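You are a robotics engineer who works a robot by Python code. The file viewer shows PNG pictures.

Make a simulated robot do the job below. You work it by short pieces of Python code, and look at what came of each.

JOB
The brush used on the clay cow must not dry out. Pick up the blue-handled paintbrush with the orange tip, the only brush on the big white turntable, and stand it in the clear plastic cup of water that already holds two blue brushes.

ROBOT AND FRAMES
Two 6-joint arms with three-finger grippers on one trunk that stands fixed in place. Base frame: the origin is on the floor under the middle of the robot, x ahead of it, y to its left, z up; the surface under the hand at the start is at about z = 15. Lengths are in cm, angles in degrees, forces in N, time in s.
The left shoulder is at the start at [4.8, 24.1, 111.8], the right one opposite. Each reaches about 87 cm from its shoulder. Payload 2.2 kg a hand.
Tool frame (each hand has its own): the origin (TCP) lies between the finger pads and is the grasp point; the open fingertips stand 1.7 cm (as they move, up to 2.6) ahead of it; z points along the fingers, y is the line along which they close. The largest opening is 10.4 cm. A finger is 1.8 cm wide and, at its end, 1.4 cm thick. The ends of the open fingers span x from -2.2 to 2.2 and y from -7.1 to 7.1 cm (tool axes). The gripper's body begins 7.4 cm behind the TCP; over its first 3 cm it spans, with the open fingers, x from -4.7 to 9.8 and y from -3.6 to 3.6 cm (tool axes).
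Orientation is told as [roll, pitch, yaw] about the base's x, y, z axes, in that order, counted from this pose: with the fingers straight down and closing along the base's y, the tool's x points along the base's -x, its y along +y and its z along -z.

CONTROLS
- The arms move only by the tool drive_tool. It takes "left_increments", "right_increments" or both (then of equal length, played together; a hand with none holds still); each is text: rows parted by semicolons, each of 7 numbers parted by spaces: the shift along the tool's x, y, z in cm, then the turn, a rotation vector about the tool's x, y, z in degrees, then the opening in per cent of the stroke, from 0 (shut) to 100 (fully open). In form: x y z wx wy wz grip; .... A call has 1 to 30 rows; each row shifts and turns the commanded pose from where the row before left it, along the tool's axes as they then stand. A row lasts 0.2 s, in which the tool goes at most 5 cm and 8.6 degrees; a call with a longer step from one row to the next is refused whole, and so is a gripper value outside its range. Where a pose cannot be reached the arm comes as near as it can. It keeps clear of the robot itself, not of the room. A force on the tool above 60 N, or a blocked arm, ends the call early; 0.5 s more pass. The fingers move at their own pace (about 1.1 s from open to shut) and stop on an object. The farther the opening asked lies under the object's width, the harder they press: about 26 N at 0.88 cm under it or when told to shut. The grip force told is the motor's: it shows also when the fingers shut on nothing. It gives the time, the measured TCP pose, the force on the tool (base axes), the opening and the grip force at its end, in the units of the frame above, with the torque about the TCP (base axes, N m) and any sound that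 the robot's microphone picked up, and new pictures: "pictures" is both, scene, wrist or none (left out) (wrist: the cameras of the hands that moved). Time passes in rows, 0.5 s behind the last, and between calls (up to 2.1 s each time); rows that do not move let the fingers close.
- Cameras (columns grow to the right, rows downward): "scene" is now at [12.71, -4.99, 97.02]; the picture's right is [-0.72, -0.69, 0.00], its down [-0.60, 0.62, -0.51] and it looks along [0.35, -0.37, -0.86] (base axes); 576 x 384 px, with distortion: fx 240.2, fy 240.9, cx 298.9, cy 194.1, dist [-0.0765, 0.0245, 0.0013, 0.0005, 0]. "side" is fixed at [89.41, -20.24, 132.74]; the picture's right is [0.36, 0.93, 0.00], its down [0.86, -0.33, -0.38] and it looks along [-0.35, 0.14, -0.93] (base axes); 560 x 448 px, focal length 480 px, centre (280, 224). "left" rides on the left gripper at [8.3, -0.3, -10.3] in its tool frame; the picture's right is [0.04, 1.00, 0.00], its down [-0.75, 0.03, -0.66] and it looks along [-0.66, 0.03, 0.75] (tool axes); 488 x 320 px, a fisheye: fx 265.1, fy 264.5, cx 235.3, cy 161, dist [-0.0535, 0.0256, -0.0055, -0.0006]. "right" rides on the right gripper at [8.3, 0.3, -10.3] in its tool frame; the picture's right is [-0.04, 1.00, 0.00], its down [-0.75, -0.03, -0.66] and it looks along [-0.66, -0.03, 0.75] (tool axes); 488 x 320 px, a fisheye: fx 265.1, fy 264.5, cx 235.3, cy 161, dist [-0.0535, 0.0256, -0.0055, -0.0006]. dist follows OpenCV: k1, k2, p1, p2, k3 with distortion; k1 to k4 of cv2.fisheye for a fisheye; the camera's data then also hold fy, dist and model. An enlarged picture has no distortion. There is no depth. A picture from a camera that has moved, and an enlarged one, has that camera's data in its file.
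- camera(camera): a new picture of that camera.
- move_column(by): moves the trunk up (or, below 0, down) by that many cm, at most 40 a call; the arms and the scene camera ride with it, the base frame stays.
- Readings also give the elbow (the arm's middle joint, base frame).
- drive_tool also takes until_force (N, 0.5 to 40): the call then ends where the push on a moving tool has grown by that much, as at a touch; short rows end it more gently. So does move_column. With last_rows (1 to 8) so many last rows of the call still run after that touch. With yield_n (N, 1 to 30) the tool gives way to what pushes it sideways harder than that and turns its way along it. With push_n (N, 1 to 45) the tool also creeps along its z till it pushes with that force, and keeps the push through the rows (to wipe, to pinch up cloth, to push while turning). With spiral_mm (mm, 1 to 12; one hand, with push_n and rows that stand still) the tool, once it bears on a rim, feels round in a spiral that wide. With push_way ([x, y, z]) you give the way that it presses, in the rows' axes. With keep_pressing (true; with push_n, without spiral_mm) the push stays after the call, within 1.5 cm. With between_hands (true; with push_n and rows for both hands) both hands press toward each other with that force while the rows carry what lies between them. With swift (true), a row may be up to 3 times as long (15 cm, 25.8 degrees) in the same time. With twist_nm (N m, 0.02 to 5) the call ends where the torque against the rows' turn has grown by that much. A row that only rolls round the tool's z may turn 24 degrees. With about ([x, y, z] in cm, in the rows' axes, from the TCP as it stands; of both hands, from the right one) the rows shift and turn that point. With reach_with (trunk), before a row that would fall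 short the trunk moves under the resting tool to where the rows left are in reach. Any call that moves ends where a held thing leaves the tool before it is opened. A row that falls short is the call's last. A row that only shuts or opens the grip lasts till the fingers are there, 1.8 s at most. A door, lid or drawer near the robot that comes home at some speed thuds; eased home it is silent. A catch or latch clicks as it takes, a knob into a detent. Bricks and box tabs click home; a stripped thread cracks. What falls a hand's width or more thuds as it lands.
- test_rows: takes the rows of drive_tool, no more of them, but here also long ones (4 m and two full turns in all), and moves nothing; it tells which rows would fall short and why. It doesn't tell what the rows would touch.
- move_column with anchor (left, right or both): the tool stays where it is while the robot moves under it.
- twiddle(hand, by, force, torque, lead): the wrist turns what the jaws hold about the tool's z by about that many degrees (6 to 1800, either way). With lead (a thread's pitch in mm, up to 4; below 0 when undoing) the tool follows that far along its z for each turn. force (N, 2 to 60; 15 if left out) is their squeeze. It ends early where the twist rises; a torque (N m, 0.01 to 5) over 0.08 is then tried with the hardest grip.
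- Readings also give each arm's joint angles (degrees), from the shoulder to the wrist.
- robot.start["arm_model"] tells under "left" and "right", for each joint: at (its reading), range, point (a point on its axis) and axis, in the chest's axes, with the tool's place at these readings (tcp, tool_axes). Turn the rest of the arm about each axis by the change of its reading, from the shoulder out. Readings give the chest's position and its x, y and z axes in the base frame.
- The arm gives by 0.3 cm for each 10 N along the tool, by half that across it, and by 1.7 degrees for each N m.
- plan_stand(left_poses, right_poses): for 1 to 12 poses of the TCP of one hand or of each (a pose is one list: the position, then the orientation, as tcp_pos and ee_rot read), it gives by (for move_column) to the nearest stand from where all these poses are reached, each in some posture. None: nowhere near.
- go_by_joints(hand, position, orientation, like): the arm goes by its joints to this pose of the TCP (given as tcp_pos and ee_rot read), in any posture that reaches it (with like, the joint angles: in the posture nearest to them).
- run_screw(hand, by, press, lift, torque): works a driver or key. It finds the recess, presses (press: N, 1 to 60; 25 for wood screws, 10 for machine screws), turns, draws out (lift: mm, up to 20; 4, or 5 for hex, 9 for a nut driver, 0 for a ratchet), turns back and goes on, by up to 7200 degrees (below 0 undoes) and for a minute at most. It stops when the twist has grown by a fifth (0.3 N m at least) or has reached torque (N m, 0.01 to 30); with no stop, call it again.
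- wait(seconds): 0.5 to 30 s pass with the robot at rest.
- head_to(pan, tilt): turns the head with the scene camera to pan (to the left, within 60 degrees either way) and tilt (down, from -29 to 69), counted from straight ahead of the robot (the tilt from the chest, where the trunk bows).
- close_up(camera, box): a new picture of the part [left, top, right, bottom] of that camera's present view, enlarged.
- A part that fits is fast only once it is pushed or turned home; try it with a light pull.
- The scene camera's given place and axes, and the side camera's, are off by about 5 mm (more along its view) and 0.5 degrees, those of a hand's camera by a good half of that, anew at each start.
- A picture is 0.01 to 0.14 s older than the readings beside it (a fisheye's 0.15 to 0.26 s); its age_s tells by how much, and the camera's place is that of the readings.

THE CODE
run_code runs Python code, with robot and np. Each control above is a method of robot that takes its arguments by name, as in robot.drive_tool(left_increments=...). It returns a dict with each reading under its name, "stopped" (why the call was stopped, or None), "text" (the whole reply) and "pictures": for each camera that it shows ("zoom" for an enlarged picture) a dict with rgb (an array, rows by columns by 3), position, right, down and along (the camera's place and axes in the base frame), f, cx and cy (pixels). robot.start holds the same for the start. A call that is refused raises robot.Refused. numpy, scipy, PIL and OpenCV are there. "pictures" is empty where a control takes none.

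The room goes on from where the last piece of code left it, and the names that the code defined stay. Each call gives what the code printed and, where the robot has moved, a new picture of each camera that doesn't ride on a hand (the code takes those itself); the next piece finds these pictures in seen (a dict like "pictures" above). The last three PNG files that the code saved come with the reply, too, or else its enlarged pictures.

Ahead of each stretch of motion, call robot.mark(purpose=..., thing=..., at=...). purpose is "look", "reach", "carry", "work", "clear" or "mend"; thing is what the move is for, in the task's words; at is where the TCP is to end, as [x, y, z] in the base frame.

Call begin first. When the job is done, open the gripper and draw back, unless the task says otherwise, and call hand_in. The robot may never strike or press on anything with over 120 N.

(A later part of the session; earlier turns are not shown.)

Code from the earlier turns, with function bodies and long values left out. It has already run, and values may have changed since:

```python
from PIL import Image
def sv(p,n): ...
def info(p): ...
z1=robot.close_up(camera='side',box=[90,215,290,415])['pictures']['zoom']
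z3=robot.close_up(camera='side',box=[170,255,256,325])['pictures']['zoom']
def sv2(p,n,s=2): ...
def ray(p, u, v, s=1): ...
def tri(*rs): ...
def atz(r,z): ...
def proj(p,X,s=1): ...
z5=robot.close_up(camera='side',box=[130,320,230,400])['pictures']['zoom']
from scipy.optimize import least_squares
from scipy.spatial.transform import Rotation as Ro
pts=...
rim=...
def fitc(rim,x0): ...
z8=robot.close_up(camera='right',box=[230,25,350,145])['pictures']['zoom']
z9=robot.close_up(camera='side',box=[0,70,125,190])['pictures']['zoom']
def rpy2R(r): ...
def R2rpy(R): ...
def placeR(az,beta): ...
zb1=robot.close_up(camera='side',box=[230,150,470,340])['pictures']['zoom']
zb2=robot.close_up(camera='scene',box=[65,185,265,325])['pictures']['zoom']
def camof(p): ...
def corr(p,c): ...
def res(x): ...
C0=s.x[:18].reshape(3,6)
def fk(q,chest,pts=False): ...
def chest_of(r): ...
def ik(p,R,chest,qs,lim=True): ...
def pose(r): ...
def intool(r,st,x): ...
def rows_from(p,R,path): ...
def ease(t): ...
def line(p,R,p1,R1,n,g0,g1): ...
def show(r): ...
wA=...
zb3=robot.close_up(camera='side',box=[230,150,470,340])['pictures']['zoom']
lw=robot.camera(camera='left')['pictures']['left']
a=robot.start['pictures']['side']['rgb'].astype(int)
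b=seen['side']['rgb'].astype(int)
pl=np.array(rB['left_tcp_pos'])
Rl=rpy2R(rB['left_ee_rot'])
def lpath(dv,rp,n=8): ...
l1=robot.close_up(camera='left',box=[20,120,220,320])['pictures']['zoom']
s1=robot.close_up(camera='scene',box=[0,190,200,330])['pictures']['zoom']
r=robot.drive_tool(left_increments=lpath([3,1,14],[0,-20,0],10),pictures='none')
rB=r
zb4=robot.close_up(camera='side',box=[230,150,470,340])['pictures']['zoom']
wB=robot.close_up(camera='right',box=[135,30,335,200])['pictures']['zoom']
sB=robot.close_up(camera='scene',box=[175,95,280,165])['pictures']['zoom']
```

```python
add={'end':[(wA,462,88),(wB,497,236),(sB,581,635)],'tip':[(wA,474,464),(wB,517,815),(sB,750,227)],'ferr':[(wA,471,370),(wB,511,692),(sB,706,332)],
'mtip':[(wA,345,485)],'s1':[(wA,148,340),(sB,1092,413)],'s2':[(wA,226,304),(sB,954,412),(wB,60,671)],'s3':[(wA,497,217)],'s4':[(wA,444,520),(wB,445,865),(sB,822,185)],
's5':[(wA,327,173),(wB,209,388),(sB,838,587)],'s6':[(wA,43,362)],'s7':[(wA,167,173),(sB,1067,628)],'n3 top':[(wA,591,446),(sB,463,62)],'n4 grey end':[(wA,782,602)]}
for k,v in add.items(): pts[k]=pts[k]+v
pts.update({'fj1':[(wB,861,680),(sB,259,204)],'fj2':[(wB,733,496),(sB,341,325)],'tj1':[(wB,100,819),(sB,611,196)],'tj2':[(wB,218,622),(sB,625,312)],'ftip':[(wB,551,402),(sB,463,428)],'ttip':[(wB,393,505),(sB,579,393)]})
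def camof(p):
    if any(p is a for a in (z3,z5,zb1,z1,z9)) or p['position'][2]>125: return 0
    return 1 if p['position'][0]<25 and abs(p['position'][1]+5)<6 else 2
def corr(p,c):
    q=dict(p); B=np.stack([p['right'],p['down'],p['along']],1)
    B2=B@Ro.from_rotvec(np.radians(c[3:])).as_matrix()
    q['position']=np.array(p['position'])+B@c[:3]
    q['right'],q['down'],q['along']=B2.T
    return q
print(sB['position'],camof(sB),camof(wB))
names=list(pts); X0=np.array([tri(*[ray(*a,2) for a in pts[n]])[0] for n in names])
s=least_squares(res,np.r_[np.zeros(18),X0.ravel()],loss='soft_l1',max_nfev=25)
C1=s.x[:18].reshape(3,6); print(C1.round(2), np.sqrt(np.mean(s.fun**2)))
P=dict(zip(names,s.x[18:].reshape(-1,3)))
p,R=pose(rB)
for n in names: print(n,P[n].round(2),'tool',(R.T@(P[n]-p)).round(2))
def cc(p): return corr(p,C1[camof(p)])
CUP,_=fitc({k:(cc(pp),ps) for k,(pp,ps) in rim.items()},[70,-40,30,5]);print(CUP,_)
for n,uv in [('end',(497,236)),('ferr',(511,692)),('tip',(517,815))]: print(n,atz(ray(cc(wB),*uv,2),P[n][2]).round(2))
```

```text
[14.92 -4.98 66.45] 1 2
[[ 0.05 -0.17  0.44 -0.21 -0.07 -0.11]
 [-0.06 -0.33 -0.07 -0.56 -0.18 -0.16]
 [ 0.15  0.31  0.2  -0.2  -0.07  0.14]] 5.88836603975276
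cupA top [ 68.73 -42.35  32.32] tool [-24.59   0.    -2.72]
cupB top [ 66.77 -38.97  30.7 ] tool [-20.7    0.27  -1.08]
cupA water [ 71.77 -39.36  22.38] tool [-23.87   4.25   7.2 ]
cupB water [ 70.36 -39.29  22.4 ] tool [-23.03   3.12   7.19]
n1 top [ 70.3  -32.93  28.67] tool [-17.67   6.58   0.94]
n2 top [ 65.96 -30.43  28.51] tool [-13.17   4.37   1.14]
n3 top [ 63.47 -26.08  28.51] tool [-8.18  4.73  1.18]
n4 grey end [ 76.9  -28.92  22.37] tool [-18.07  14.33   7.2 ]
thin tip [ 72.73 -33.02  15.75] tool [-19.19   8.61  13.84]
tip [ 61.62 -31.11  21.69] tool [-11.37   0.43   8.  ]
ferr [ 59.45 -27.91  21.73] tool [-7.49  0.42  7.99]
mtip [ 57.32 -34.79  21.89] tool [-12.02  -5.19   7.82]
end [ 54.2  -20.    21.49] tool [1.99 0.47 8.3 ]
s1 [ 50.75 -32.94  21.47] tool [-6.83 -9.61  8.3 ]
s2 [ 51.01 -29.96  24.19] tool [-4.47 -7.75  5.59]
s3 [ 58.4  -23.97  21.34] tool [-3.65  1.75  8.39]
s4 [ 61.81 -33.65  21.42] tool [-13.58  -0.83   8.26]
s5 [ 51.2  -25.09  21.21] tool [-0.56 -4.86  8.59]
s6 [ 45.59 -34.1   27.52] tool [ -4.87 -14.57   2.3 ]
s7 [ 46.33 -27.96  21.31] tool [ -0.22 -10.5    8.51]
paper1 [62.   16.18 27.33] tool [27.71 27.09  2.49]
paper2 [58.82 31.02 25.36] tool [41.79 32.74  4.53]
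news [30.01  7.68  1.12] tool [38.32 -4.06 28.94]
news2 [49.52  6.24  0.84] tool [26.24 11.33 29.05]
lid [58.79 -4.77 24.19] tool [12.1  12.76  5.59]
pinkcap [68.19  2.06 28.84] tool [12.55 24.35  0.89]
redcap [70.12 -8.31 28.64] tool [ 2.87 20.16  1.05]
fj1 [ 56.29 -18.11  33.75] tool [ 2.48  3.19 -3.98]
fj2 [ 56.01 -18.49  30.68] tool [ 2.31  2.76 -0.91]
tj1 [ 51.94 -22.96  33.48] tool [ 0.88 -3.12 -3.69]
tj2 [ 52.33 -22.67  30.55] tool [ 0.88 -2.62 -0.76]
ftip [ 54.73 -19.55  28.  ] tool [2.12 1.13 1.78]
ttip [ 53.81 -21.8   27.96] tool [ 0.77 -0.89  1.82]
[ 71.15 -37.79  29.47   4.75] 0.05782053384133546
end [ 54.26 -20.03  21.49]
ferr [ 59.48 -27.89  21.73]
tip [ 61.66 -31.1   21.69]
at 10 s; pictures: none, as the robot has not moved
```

```python
def setobs(n,p,uv):
    pts[n]=[o for o in pts[n] if o[0] is not p]+([(p,*uv)] if uv else [])
setobs('s1',wA,(226,360));setobs('s2',wA,None);setobs('s6',wA,(145,393));setobs('s3',wA,None)
X0=np.array([tri(*[ray(cc(a[0]),*a[1:],2) for a in pts[n]])[0] for n in names])
s=least_squares(res,np.r_[C1.ravel(),X0.ravel()],max_nfev=15)
C1=s.x[:18].reshape(3,6); print(C1.round(2), np.sqrt(np.mean(s.fun**2)))
P=dict(zip(names,s.x[18:].reshape(-1,3)))
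for n in names: print(n,P[n].round(2),'tool',(R.T@(P[n]-p)).round(2),tri(*[ray(cc(a[0]),*a[1:],2) for a in pts[n]])[1])
CUP,_=fitc({k:(cc(pp),ps) for k,(pp,ps) in rim.items()},[70,-40,30,5]);print(CUP,_)
for n,uv in [('end',(497,236)),('ferr',(511,692)),('tip',(517,815))]: print(n,atz(ray(cc(wB),*uv,2),P[n][2]).round(2))
ch=chest_of(rB); print(fk(rB['right_joint angles'],ch)[0])
for az in [-45,-30,-15,0,30,60,90,105]:
  for zz in (30.5,43):
    Rp=placeR(az,25); pp=np.array([71.2,-38,zz])-Rp[:,2]*0.0
    S=set()
    for s5 in(-120,0,120):
        for s6 in(-30,30):
            for s7 in(-120,120):
                q,e=ik(pp,Rp,ch,[30,0,0,80,s5,s6,s7])
                if e<.05: S.add(tuple(int(round(a)) for a in q))
    print(az,zz,S)
```

```text
[[-0.56  0.09  1.15 -0.08 -0.16 -0.05]
 [-0.06 -2.22  0.61 -1.24 -0.04 -0.38]
 [ 0.13  1.36  0.92  0.48 -0.26 -0.43]] 2.2757429636255355
cupA top [ 68.46 -42.6   33.05] tool [-24.64  -0.36  -3.45] [0.09, 0.02, 0.11]
cupB top [ 66.53 -39.3   31.46] tool [-20.83  -0.11  -1.84] [0.02, 0.02, 0.04]
cupA water [ 71.44 -39.73  23.12] tool [-23.99   3.77   6.46] [0.0, 0.0]
cupB water [ 70.05 -39.63  23.19] tool [-23.13   2.66   6.41] [0.07, 0.01, 0.06]
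n1 top [ 69.99 -33.38  29.36] tool [-17.86   6.07   0.25] [0.06, 0.09, 0.14]
n2 top [ 65.73 -30.94  29.25] tool [-13.47   3.9    0.41] [0.03, 0.07, 0.06]
n3 top [ 63.31 -26.68  29.21] tool [-8.58  4.26  0.48] [0.09, 0.08, 0.06, 0.07, 0.05]
n4 grey end [ 76.5  -29.43  22.96] tool [-18.26  13.71   6.61] [0.05, 0.08, 0.05, 0.04]
thin tip [ 72.36 -33.49  16.5 ] tool [-19.37   8.04  13.09] [0.02, 0.01, 0.02]
tip [ 61.54 -31.6   22.41] tool [-11.72   0.09   7.28] [0.17, 0.08, 0.04, 0.03, 0.28, 0.03]
ferr [ 59.4  -28.45  22.49] tool [-7.91  0.06  7.22] [0.16, 0.05, 0.11, 0.03, 0.25, 0.08]
mtip [ 57.25 -35.23  22.8 ] tool [-12.34  -5.5    6.91] [0.08, 0.05, 0.08, 0.11]
end [ 54.22 -20.74  22.36] tool [1.37 0.07 7.42] [0.22, 0.13, 0.1, 0.03, 0.34, 0.04]
s1 [ 50.87 -33.42  22.33] tool [-7.28 -9.78  7.44] [0.12, 0.06, 0.11, 0.05, 0.1]
s2 [ 52.54 -30.98  23.43] tool [-6.18 -7.04  6.33] [0.99, 0.25, 0.43, 1.3]
s3 [ 58.32 -24.6   22.29] tool [-4.12  1.32  7.44] [0.0, 0.0]
s4 [ 61.64 -34.15  22.16] tool [-13.9   -1.25   7.52] [0.06, 0.12, 0.08, 0.33, 0.33, 0.13]
s5 [ 51.31 -25.67  22.17] tool [-1.09 -5.09  7.62] [0.29, 0.15, 0.15, 0.38, 0.11]
s6 [ 48.66 -36.44  22.12] tool [ -8.56 -13.3    7.66] [0.1, 0.05, 0.07]
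s7 [ 46.5  -28.59  22.24] tool [ -0.84 -10.72   7.58] [0.08, 0.07, 0.05, 0.08]
paper1 [61.89 14.97 28.25] tool [26.77 26.32  1.57] [0.01, 0.01]
paper2 [58.76 29.62 26.32] tool [40.67 31.9   3.57] [0.05, 0.05]
news [30.15  6.7   2.17] tool [37.43 -4.5  27.89] [0.05, 0.05]
news2 [49.42  5.28  1.87] tool [25.5  10.71 28.03] [0.07, 0.07]
lid [58.69 -5.66 25.13] tool [11.41 12.18  4.65] [0.05, 0.05]
pinkcap [67.97  1.06 29.68] tool [11.85 23.6   0.05] [0.05, 0.05]
redcap [69.85 -9.15 29.44] tool [ 2.32 19.47  0.25] [0.0, 0.0]
fj1 [ 56.61 -19.02  34.15] tool [ 1.55  2.95 -4.39] [0.04, 0.04]
fj2 [ 56.37 -19.4   31.08] tool [ 1.35  2.56 -1.32] [0.03, 0.03]
tj1 [ 52.54 -23.89  33.71] tool [-0.23 -3.14 -3.93] [0.08, 0.08]
tj2 [ 52.87 -23.58  30.84] tool [-0.17 -2.67 -1.06] [0.06, 0.06]
ftip [ 55.14 -20.45  28.4 ] tool [1.14 0.96 1.37] [0.01, 0.01]
ttip [ 54.27 -22.68  28.32] tool [-0.22 -1.01  1.45] [0.04, 0.04]
[ 70.84 -38.15  30.15   4.65] 0.09335264508336598
end [ 54.56 -20.8   22.36]
ferr [ 59.58 -28.3   22.49]
tip [ 61.69 -31.36  22.41]
[ 55.04504068 -21.82557848  29.86284152]
-45 30.5 {(46, 0, 0, 59, -67, -44, -97), (46, 0, 0, 59, 113, 44, 83)}
-45 43 {(43, 0, 0, 85, 130, 57, 56), (43, 0, 0, 85, -50, -57, -124)}
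-30 30.5 {(40, 5, 0, 67, -53, -30, -113), (40, 5, 0, 67, 127, 30, 67)}
-30 43 {(38, 7, 0, 92, -31, -47, -138), (38, 7, 0, 92, 149, 47, 42)}
-15 30.5 {(36, 11, 0, 69, 155, 18, 39), (36, 11, 0, 69, -25, -18, -141)}
-15 43 {(35, 15, 0, 94, -8, -40, -155)}
0 30.5 {(36, 16, 0, 67, 41, -14, 153), (36, 16, 0, 67, -139, 14, -27)}
0 43 {(33, 23, 0, 92, -159, 34, 2)}
30 30.5 {(47, 24, 0, 47, 98, -44, 87), (47, 24, 0, 47, -82, 44, -93)}
30 43 {(40, 32, 0, 77, -98, 45, -58), (40, 32, 0, 77, 82, -45, 122)}
60 30.5 set()
60 43 {(63, 31, 0, 42, 90, -80, 86), (63, 31, 0, 41, -90, 80, -94)}
90 30.5 set()
90 43 set()
105 30.5 set()
105 43 set()
at 10 s; pictures: none, as the robot has not moved
```

```python
pts.pop('s2'); names=list(pts)
X0=np.array([tri(*[ray(*a,2) for a in pts[n]])[0] for n in names])
s=least_squares(res,np.r_[np.zeros(18),X0.ravel()],max_nfev=20)
C1=s.x[:18].reshape(3,6); print(C1.round(2), np.sqrt(np.mean(s.fun**2)))
P=dict(zip(names,s.x[18:].reshape(-1,3)))
for n in names: print(n,P[n].round(2),'tool',(R.T@(P[n]-p)).round(2),tri(*[ray(cc(a[0]),*a[1:],2) for a in pts[n]])[1])
CUP,_=fitc({k:(cc(pp),ps) for k,(pp,ps) in rim.items()},[70,-40,30,5]);print(CUP,_)
for n,uv in [('end',(497,236)),('ferr',(511,692)),('tip',(517,815))]: print(n,atz(ray(cc(wB),*uv,2),P[n][2]).round(2))
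```

```text
[[-0.02 -0.63  0.5  -0.45 -0.01 -0.05]
 [-0.04  0.09 -0.11 -0.43 -0.17 -0.01]
 [ 0.19  0.15  0.05 -0.26 -0.13 -0.12]] 0.8409393798745906
cupA top [ 68.64 -42.35  32.23] tool [-24.53  -0.07  -2.63] [0.02, 0.02, 0.03]
cupB top [ 66.68 -38.96  30.58] tool [-20.64   0.21  -0.96] [0.02, 0.02, 0.03]
cupA water [ 71.72 -39.39  22.21] tool [-23.86   4.2    7.38] [0.03, 0.03]
cupB water [ 70.31 -39.31  22.25] tool [-23.01   3.07   7.34] [0.02, 0.03, 0.03]
n1 top [ 70.22 -32.91  28.54] tool [-17.61   6.53   1.07] [0.05, 0.06, 0.1]
n2 top [ 65.89 -30.41  28.35] tool [-13.12   4.33   1.3 ] [0.02, 0.03, 0.02]
n3 top [ 63.39 -26.04  28.33] tool [-8.1   4.69  1.36] [0.01, 0.04, 0.02, 0.03, 0.01]
n4 grey end [ 76.87 -28.89  22.19] tool [-18.02  14.32   7.38] [0.05, 0.03, 0.02, 0.08]
thin tip [ 72.71 -33.04  15.56] tool [-19.19   8.59  14.03] [0.03, 0.05, 0.04]
tip [ 61.57 -31.1   21.49] tool [-11.33   0.39   8.2 ] [0.03, 0.02, 0.05, 0.03, 0.13, 0.02]
ferr [ 59.39 -27.88  21.5 ] tool [-7.44  0.38  8.21] [0.07, 0.02, 0.08, 0.02, 0.1, 0.06]
mtip [ 57.24 -34.79  21.66] tool [-11.98  -5.26   8.05] [0.02, 0.01, 0.06, 0.05]
end [ 54.1  -19.94  21.23] tool [2.1  0.42 8.55] [0.06, 0.05, 0.04, 0.04, 0.09, 0.03]
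s1 [ 50.72 -32.93  21.13] tool [-6.8  -9.63  8.65] [0.03, 0.01, 0.05, 0.02, 0.04]
s3 [ 58.39 -23.97  21.13] tool [-3.64  1.74  8.61] [0.02, 0.02]
s4 [ 61.65 -33.7   21.28] tool [-13.54  -0.99   8.4 ] [0.17, 0.17, 0.05, 0.28, 0.43, 0.16]
s5 [ 51.09 -25.    21.04] tool [-0.43 -4.9   8.75] [0.11, 0.05, 0.18, 0.06, 0.06]
s6 [ 48.39 -35.97  21.  ] tool [ -8.03 -13.26   8.78] [0.04, 0.02, 0.05]
s7 [ 46.19 -27.93  21.08] tool [ -0.13 -10.6    8.74] [0.04, 0.05, 0.06, 0.05]
paper1 [62.01 16.28 27.14] tool [27.79 27.16  2.68] [0.02, 0.02]
paper2 [58.85 31.15 25.16] tool [41.87 32.84  4.73] [0.03, 0.03]
news [30.03  7.81  0.7 ] tool [38.41 -3.97 29.36] [0.06, 0.06]
news2 [49.58  6.33  0.49] tool [26.28 11.43 29.4 ] [0.04, 0.04]
lid [58.77 -4.69 23.98] tool [12.17 12.78  5.8 ] [0.02, 0.02]
pinkcap [68.18  2.13 28.67] tool [12.62 24.38  1.06] [0.01, 0.01]
redcap [70.09 -8.26 28.47] tool [ 2.93 20.17  1.21] [0.03, 0.03]
fj1 [ 56.61 -18.15  33.23] tool [ 2.27  3.44 -3.47] [0.02, 0.02]
fj2 [ 56.09 -18.44  30.32] tool [ 2.3   2.87 -0.55] [0.03, 0.03]
tj1 [ 51.87 -22.92  33.3 ] tool [ 0.95 -3.16 -3.51] [0.0, 0.0]
tj2 [ 52.27 -22.63  30.33] tool [ 0.95 -2.65 -0.54] [0.01, 0.01]
ftip [ 54.71 -19.48  27.72] tool [2.18 1.15 2.06] [0.01, 0.01]
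ttip [ 53.77 -21.75  27.7 ] tool [ 0.82 -0.9   2.08] [0.01, 0.01]
[ 71.07 -37.78  29.36   4.76] 0.06246571879769581
end [ 54.19 -19.93  21.23]
ferr [ 59.49 -27.88  21.5 ]
tip [ 61.7  -31.1   21.49]
at 10 s; pictures: none, as the robot has not moved
```

```python
E=np.array([54.15,-19.93]); T=np.array([61.64,-31.10]); d2=(T-E)/np.linalg.norm(T-E); yaw=np.degrees(np.arctan2(d2[1],d2[0]))
Rg=rpy2R([0,0,yaw]); G2=E+2.8*d2-0.1*Rg[:2,1]; print(G2,yaw)
p,R=pose(rB); path=[]; w=Ro.from_matrix(R.T@Rg).as_rotvec()
zs=[29.4,28.9,28.4,27.9,27.4,26.9,26.4,25.9,25.4,24.9,24.5,24.2,24.0]+[24.0-0.08*i for i in range(1,18)]
for i,z in enumerate(zs):
    e=min(1,(i+1)/7); path.append((np.r_[p[:2]+(G2-p[:2])*e,z],R@Ro.from_rotvec(w*e).as_matrix(),15))
robot.mark(purpose='reach',thing='blue-handled paintbrush with the orange tip',at=[round(G2[0],1),round(G2[1],1),23.3])
r=robot.drive_tool(right_increments=rows_from(p,R,path),until_force=2.5,pictures='none'); show(r); rC=r
wC=robot.close_up(camera='right',box=[175,65,305,195])['pictures']['zoom']; sv2(wC,'wC.png')
sC=robot.close_up(camera='scene',box=[195,115,265,162])['pictures']['zoom']; sv2(sC,'sC.png')
```

```text
[ 55.62634488 -22.31126139] -56.156324854070824
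{'stopped': "stopped in row 23 (right hand): the force on the tool changed by as much as was asked; the commanded pose now lies on the row's line, as far along as the tool got", 't': 15.2, 'left_tcp_pos': [46.69, 24.48, 41.84], 'right_tcp_pos': [55.58, -22.32, 23.34], 'right_ee_rot': [-0.2, -0.1, -56.1], 'right_ft_force': [-0.1, -1.1, 1.9], 'right_moment': [0.04, -0.04, 0.01], 'right_opening': 1.56, 'right_gripper_force': 0.0, 'right_joint angles': [39.7, -2.5, 0.0, 76.1, -2.7, -88.9, 56.7], 'right_elbow': [23.96, -22.69, 48.38], 'trunk travel left (down, up)': [-1.2, 73.0], 'chest position': [11.9, 0.02, 82.0], 'chest axes': [[0.8903, 0.0, -0.4553], [0.0, 1.0, -0.0001], [0.4553, 0.0001, 0.8903]]}
at 15 s; pictures: scene, side, wC.png, sC.png
```

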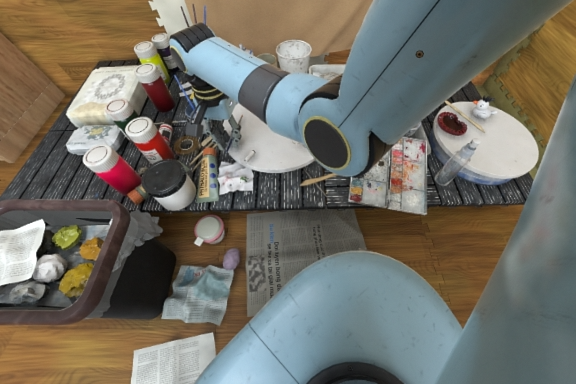

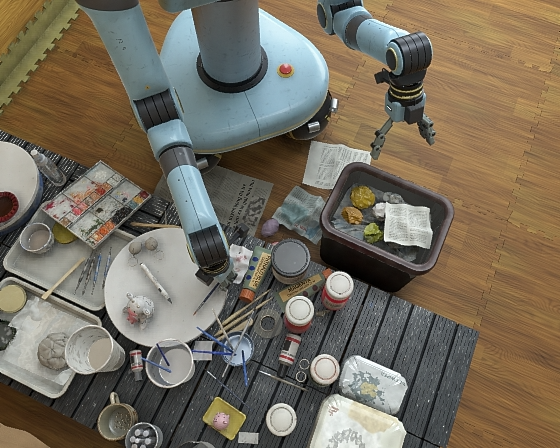

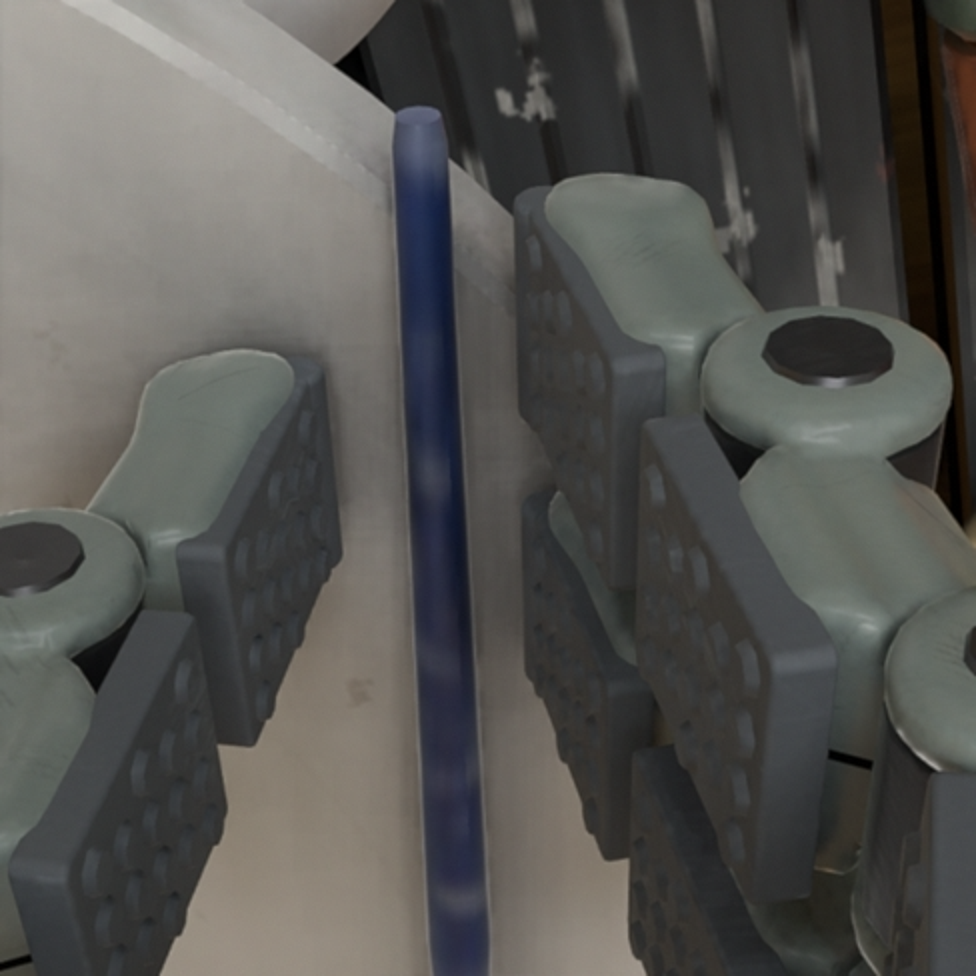

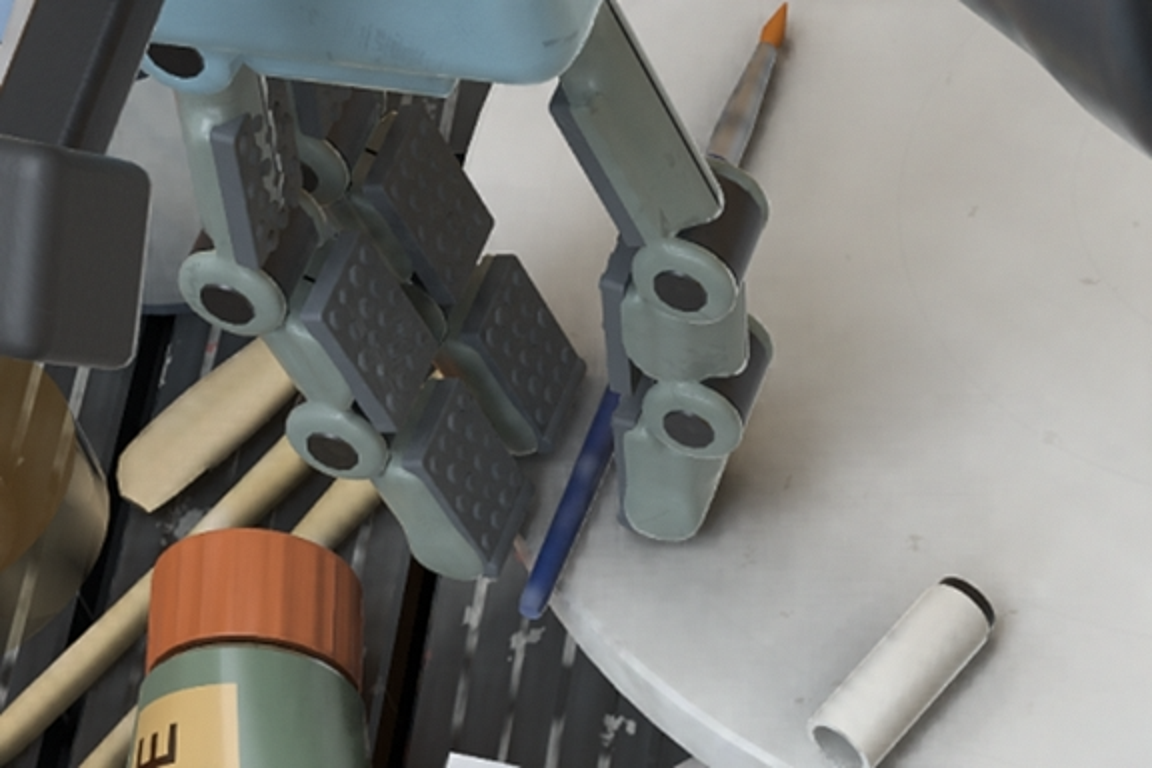

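```python
r=robot.drive_tool(right_increments='0 0 0 0 0 0 0; 0 0 0 0 0 0 0',pictures='none'); show(r); rD=r
wD=robot.close_up(camera='right',box=[175,65,305,195])['pictures']['zoom']; sv2(wD,'wD.png')
sD=robot.close_up(camera='scene',box=[195,115,265,162])['pictures']['zoom']; sv2(sD,'sD.png')
```

```text
{'stopped': None, 't': 16.2, 'left_tcp_pos': [46.69, 24.48, 41.85], 'right_tcp_pos': [55.5, -22.29, 23.58], 'right_ee_rot': [-0.1, -0.1, -56.1], 'right_ft_force': [0.3, -0.5, 3.4], 'right_mean force': [-0.27, 0.14, 3.46], 'right_moment': [-0.07, 0.0, -0.01], 'right_opening': 0.01, 'right_gripper_force': 20.8, 'right_joint angles': [39.6, -2.5, 0.0, 76.6, -2.7, -89.2, 56.7], 'right_elbow': [24.03, -22.54, 48.62], 'trunk travel left (down, up)': [-1.2, 73.0], 'chest position': [11.89, 0.03, 82.01], 'chest axes': [[0.8904, -0.0001, -0.4551], [0.0001, 1.0, -0.0001], [0.4551, 0.0001, 0.8904]]}
at 16 s; pictures: scene, side, wD.png, sD.png
```

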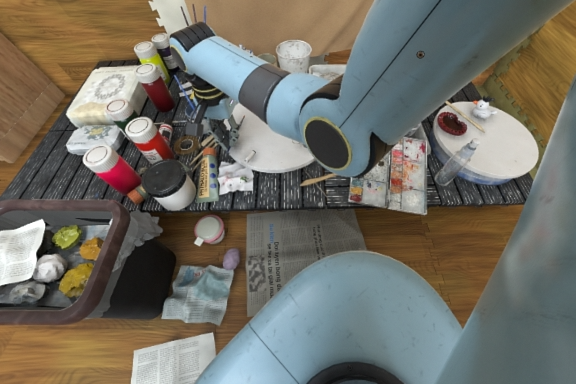

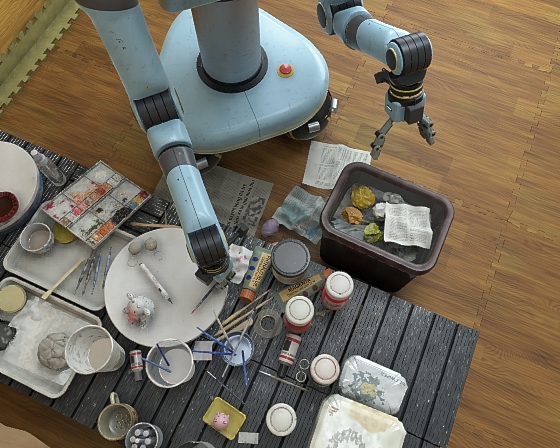

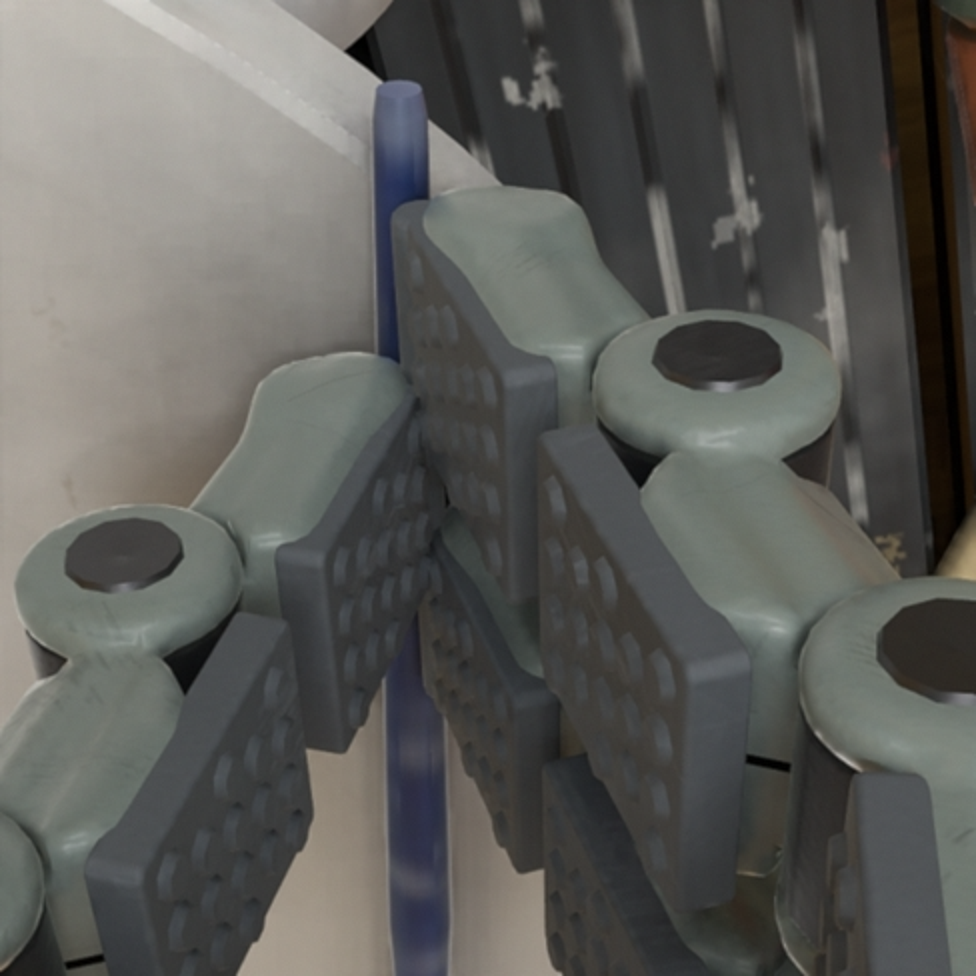

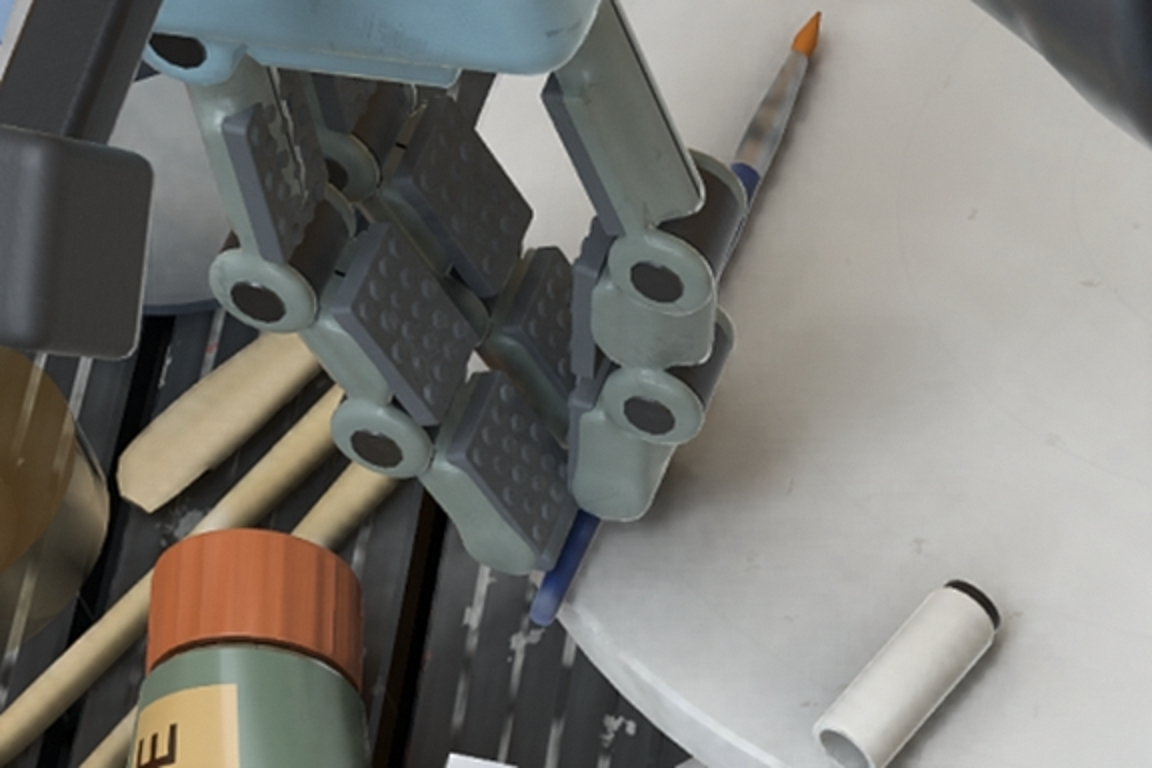

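```python
def T2(st,*o):
    X,e=tri(*[ray(cc(a[0]),*a[1:],2) for a in o]); p,R=pose(st); return X,(R.T@(X-p)).round(2),e
for n,a,b in [('pad corner',(518,193),(494,577)),('pad corner2',(518,410),(534,488)),('far corner',(524,497),(547,452)),('far corner2',(526,675),(586,368)),('pad top',(613,362),(418,466)),('end',(418,117),(531,612)),('speck',(55,343),(788,483)),('fj2',(828,348),(330,453))]: print('C',n,T2(rC,(wC,*a),(sC,*b)))
for n,a,b in [('pad corner',(394,210),(545,570)),('pad top',(504,376),(466,462)),('end',(399,91),(541,620)),('speck',(52,315),(790,486)),('fj2',(717,351),(376,450)),('tj2',(123,552),(648,416))]: print('D',n,T2(rD,(wD,*a),(sD,*b)))
wE=robot.close_up(camera='right',box=[200,70,280,150])['pictures']['zoom']; sv2(wE,'wE.png')
sE=robot.close_up(camera='side',box=[180,250,260,320])['pictures']['zoom']; sv2(sE,'sE.png')
lE=robot.camera(camera='left')['pictures']['left']; sv2(lE,'lE.png')
# brush diameter profile from hover picture
im=wB['rgb'].astype(float); bl=(im[...,2]-im[...,0])
for v in range(125,345,15):
    seg=im[v,235:270,0]; lo=seg.min(); bg=np.median(seg[:5]); m=np.clip((bg-seg)/(bg-lo)*1.6,0,1); m[m<.25]=0
    u=235+(m*np.arange(35)).sum()/m.sum(); X=atz(ray(cc(wB),u,v),21.35)
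    print(round(float((X[:2]-E)@d2),1), round(m.sum()*float((X-wB['position'])@wB['along'])/wB['f'],2),end=' | ')
```

```text
C pad corner (array([ 54.93, -19.87,  21.42]), array([2.4 , 0.83, 1.91]), [0.05, 0.05])
C pad corner2 (array([ 55.92, -21.39,  21.41]), array([0.59, 0.81, 1.93]), [0.07, 0.07])
C far corner (array([ 56.4 , -22.03,  21.38]), array([-0.21,  0.85,  1.96]), [0.05, 0.05])
C far corner2 (array([ 57.47, -23.61,  21.3 ]), array([-2.12,  0.86,  2.04]), [0.03, 0.03])
C pad top (array([ 55.4 , -19.61,  23.74]), array([ 2.35,  1.36, -0.41]), [0.07, 0.07])
C end (array([ 54.07, -19.86,  21.27]), array([2.89, 0.13, 2.06]), [0.08, 0.08])
C speck (array([ 52.81, -23.58,  21.28]), array([ 0.5 , -2.99,  2.07]), [0.73, 0.73])
C fj2 (array([ 56.34, -18.76,  23.97]), array([ 2.53,  2.61, -0.64]), [0.08, 0.08])
D pad corner (array([ 54.18, -20.49,  21.82]), array([ 2.23, -0.09,  1.76]), [0.06, 0.06])
D pad top (array([ 54.86, -20.2 ,  23.91]), array([ 2.09,  0.63, -0.33]), [0.03, 0.03])
D end (array([ 53.88, -19.98,  21.27]), array([ 2.82, -0.05,  2.31]), [0.02, 0.02])
D speck (array([ 52.65, -23.56,  21.46]), array([ 0.54, -3.07,  2.12]), [0.66, 0.66])
D fj2 (array([ 55.79, -19.31,  24.13]), array([ 2.31,  1.9 , -0.56]), [0.0, 0.0])
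D tj2 (array([ 53.38, -22.51,  24.17]), array([ 1.  , -1.88, -0.59]), [0.01, 0.01])
0.2 0.84 | 0.7 0.73 | 1.2 0.48 | 1.7 0.49 | 2.3 0.56 | 2.8 0.56 | 3.4 0.61 | 4.0 0.69 | 4.7 0.7 | 5.3 0.72 | 6.0 0.72 | 6.7 0.75 | 7.5 0.77 | 8.3 0.73 | 9.1 0.79 |
at 16 s; pictures: wE.png, sE.png, lE.png
```

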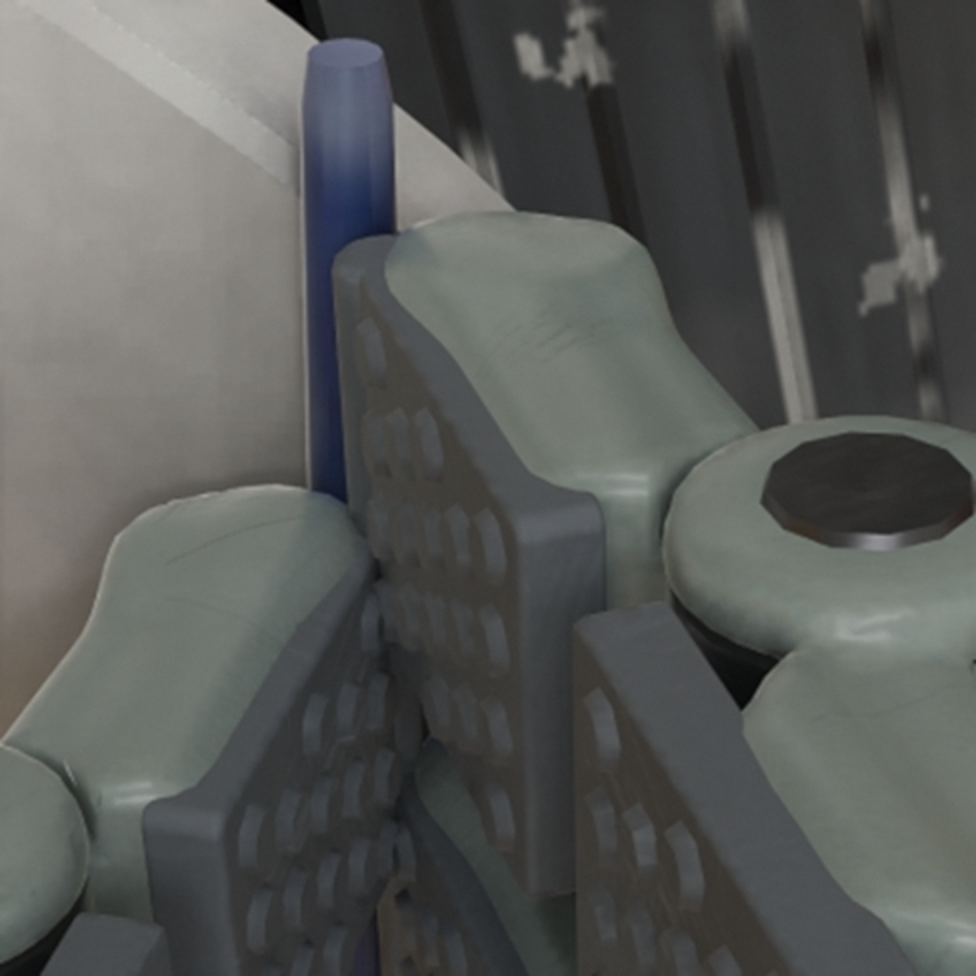

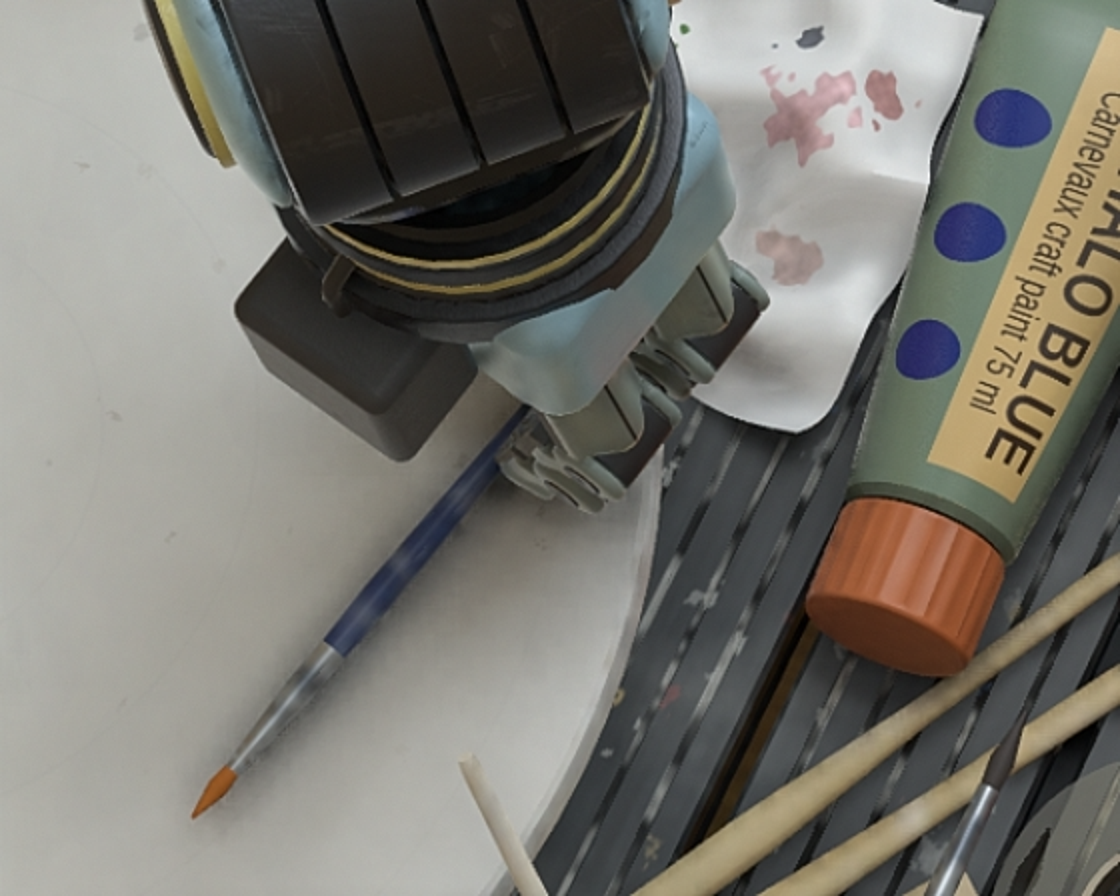

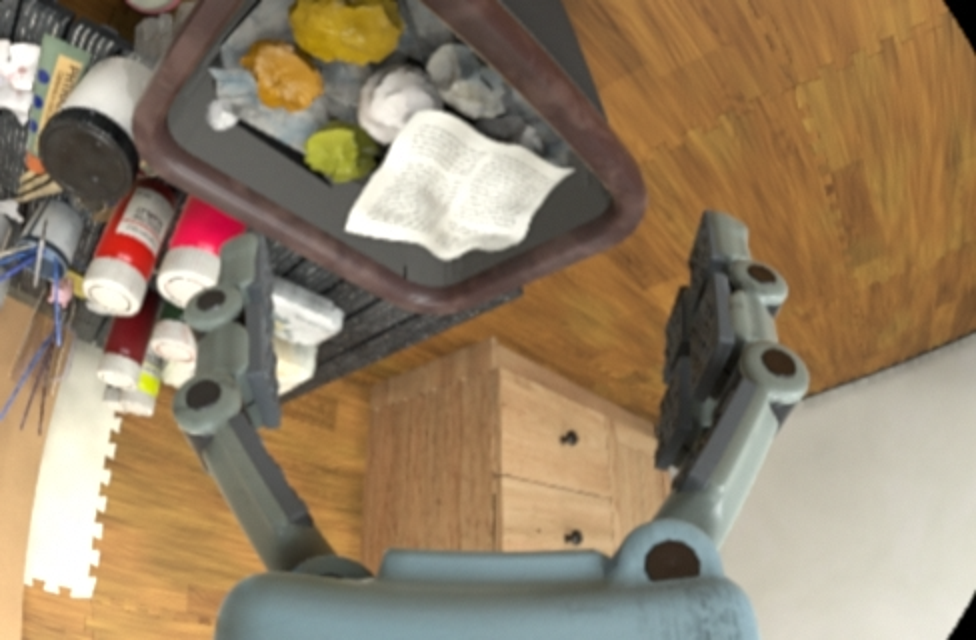

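```python
edge=[(wA,[(400,55),(500,140),(555,240),(581,380),(565,510),(450,668),(330,15)]),(wB,[(100,45),(300,120),(420,195),(560,320),(600,375)]),(sB,[(527,400),(545,530),(560,270),(700,105),(780,58)]),(z8,[(400,42),(600,120),(740,280),(783,450),(700,720),(560,885),(300,972),(100,950)]),(z3,[(660,20),(715,150),(750,330)])]
Q=np.array([atz(ray(cc(pp),u,v,2),20.95)[:2] for pp,ps in edge for u,v in ps])
s_=least_squares(lambda x:np.hypot(*(Q-x[:2]).T)-x[2],[52,-35,14],loss='soft_l1',f_scale=.1); TT=s_.x; print(TT.round(2),s_.fun.round(2))
for uv in [(140,0),(340,140),(110,10),(330,160)]: print('chamfer r',np.linalg.norm(atz(ray(cc(wD),*uv,2),21.05)[:2]-TT[:2]).round(2))
En=np.array([53.88,-19.98]); Tn,_=tri(ray(cc(sD),820,12,2),ray(cc(sE),192,818,2)); print(Tn,_)
dn=(Tn[:2]-En)/np.linalg.norm(Tn[:2]-En); print(np.degrees(np.arctan2(dn[1],dn[0])))
for g in (0,1,2,3,4,5,6,7): print(g,np.linalg.norm(En+g*dn-TT[:2]).round(2),end='; ')
c5=En+4.6*dn-TT[:2]; print('radial az',np.degrees(np.arctan2(c5[1],c5[0])))
```

```text
[ 52.15 -34.99  14.67] [-0.    0.23  0.12 -0.13 -0.04  0.23  0.02  0.2   0.24  0.21  0.18  0.1
 -0.13 -0.05 -0.08 -0.01 -0.11  0.04 -0.07 -0.1  -0.11 -0.35  0.3   0.02
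  0.01 -0.15 -0.13 -0.03]
chamfer r 14.51
chamfer r 14.45
chamfer r 14.34
chamfer r 14.28
[ 60.97 -31.4   21.47] [0.0, 0.0]
-58.16630933229745
0 15.11; 1 14.34; 2 13.6; 3 12.89; 4 12.23; 5 11.61; 6 11.05; 7 10.56; radial az 69.49001656706656
at 16 s; pictures: none, as the robot has not moved
```

```python
p,R=pose(rD); c=En+4.6*dn; er=c5/np.linalg.norm(c5); path=[]; n=10
for i in range(1,n+1):
    e=ease(i/n); Rz=Ro.from_euler('z',-22*e,degrees=True).as_matrix()
    cn=np.r_[c+2.5*er*e,p[2]]; path.append((cn+Rz@(p-np.r_[c,p[2]]),Rz@R,0))
robot.mark(purpose='mend',thing='slide the paintbrush handle over the turntable edge after the missed grasp',at=[round(float(v),1) for v in path[-1][0]])
r=robot.drive_tool(right_increments=rows_from(p,R,path),until_force=9,pictures='none'); show(r); rF=r
wF=robot.close_up(camera='right',box=[150,55,330,235])['pictures']['zoom']; sv2(wF,'wF.png')
sF=robot.close_up(camera='scene',box=[185,110,275,170])['pictures']['zoom']; sv2(sF,'sF.png')
```

```text
{'stopped': None, 't': 18.7, 'left_tcp_pos': [46.71, 24.49, 41.87], 'right_tcp_pos': [57.13, -19.77, 23.33], 'right_ee_rot': [-0.3, 0.0, -77.9], 'right_ft_force': [1.6, -0.6, 0.1], 'right_moment': [-0.01, -0.02, 0.01], 'right_opening': 0.01, 'right_gripper_force': 20.5, 'right_joint angles': [42.8, -5.4, 0.0, 71.7, -5.3, -87.8, 79.7], 'right_elbow': [25.81, -20.68, 49.09], 'trunk travel left (down, up)': [-1.2, 73.0], 'chest position': [11.92, 0.03, 81.99], 'chest axes': [[0.8902, 0.0001, -0.4555], [-0.0002, 1.0, 0.0], [0.4555, 0.0001, 0.8902]]}
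at 19 s; pictures: scene, side, wF.png, sF.png
```

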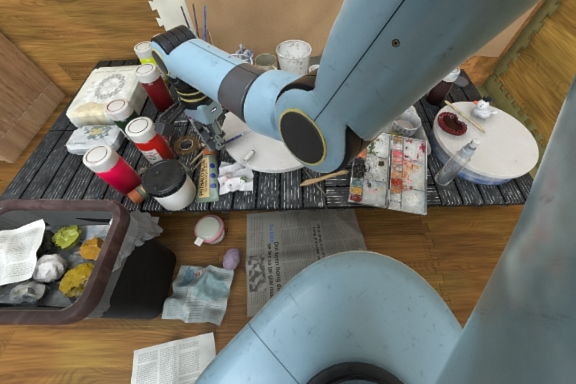

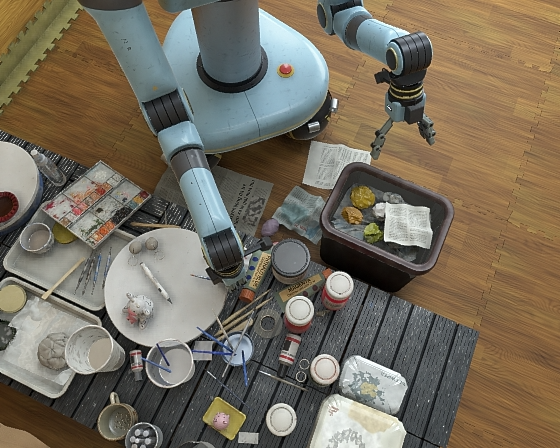

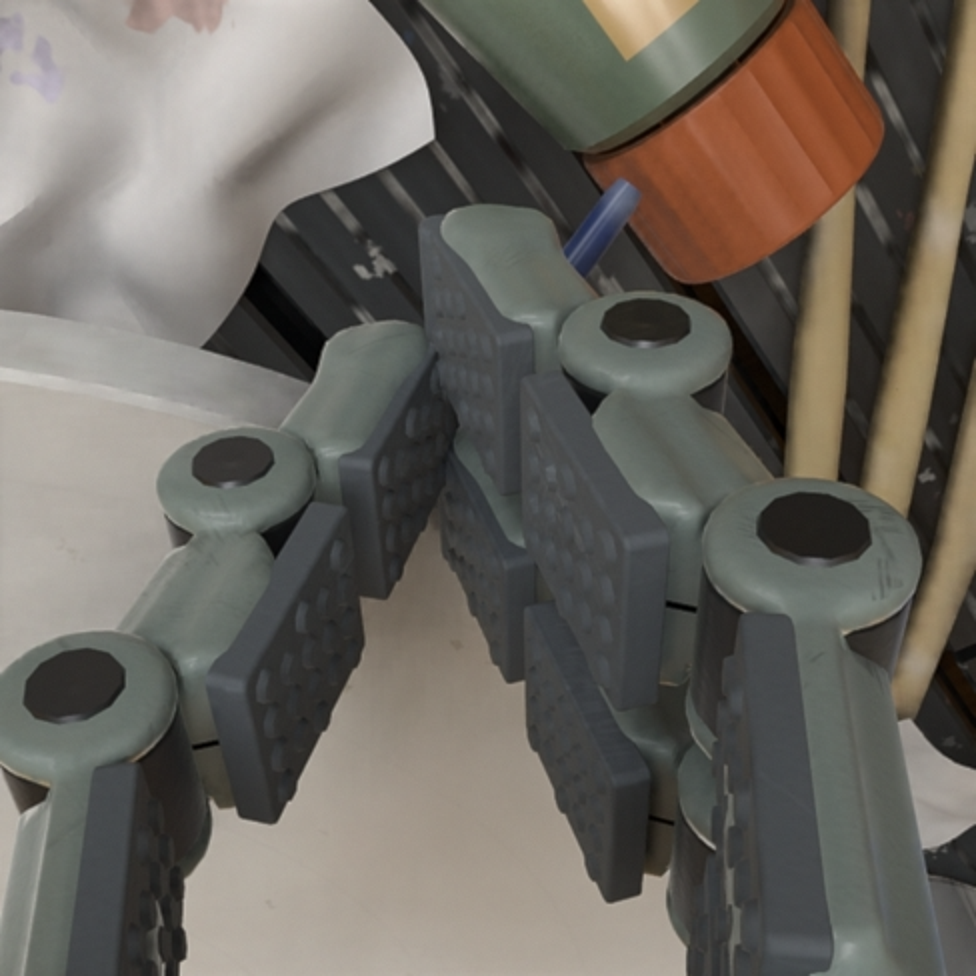

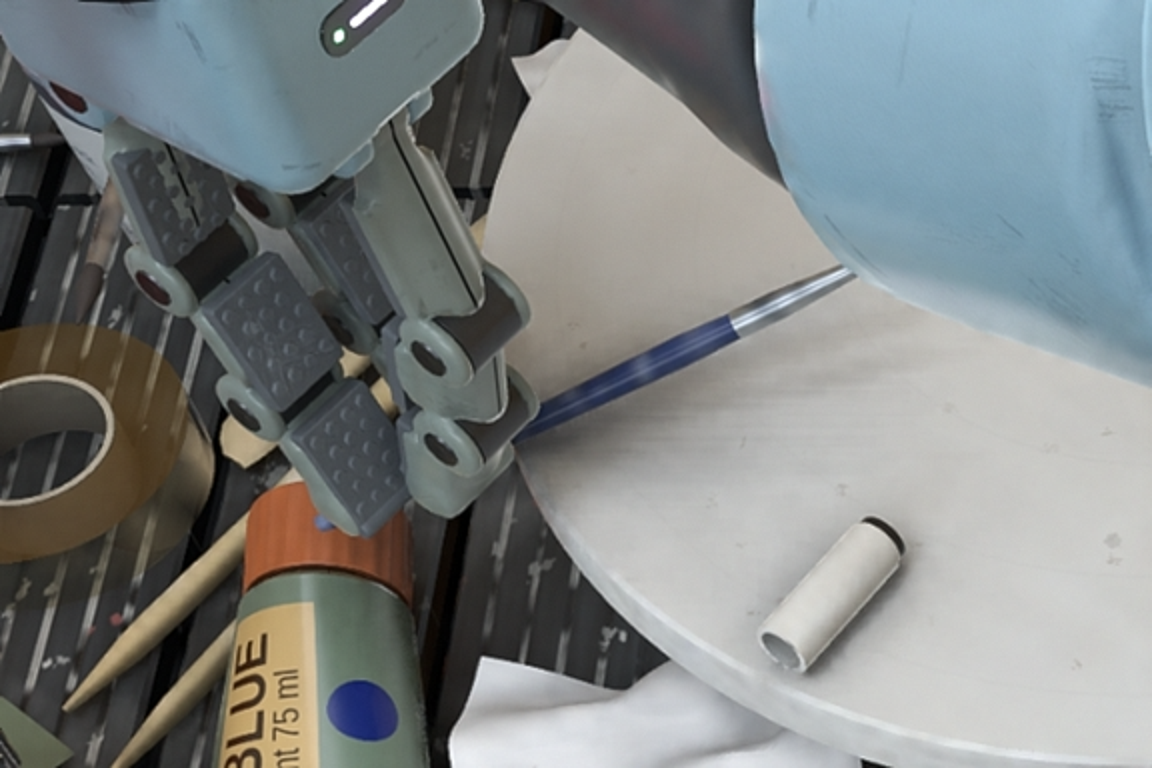

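```python
sG=robot.close_up(camera='side',box=[150,250,250,330])['pictures']['zoom']; sv2(sG,'sG.png')
wG=robot.close_up(camera='right',box=[90,70,310,290])['pictures']['zoom']; sv2(wG,'wG.png')
print('end',T2(rF,(wF,626,190),(sF,321,523)))
```

```text
end (array([ 58.85, -17.48,  20.07]), array([1.88, 2.18, 3.25]), [0.09, 0.09])
at 19 s; pictures: sG.png, wG.png
```

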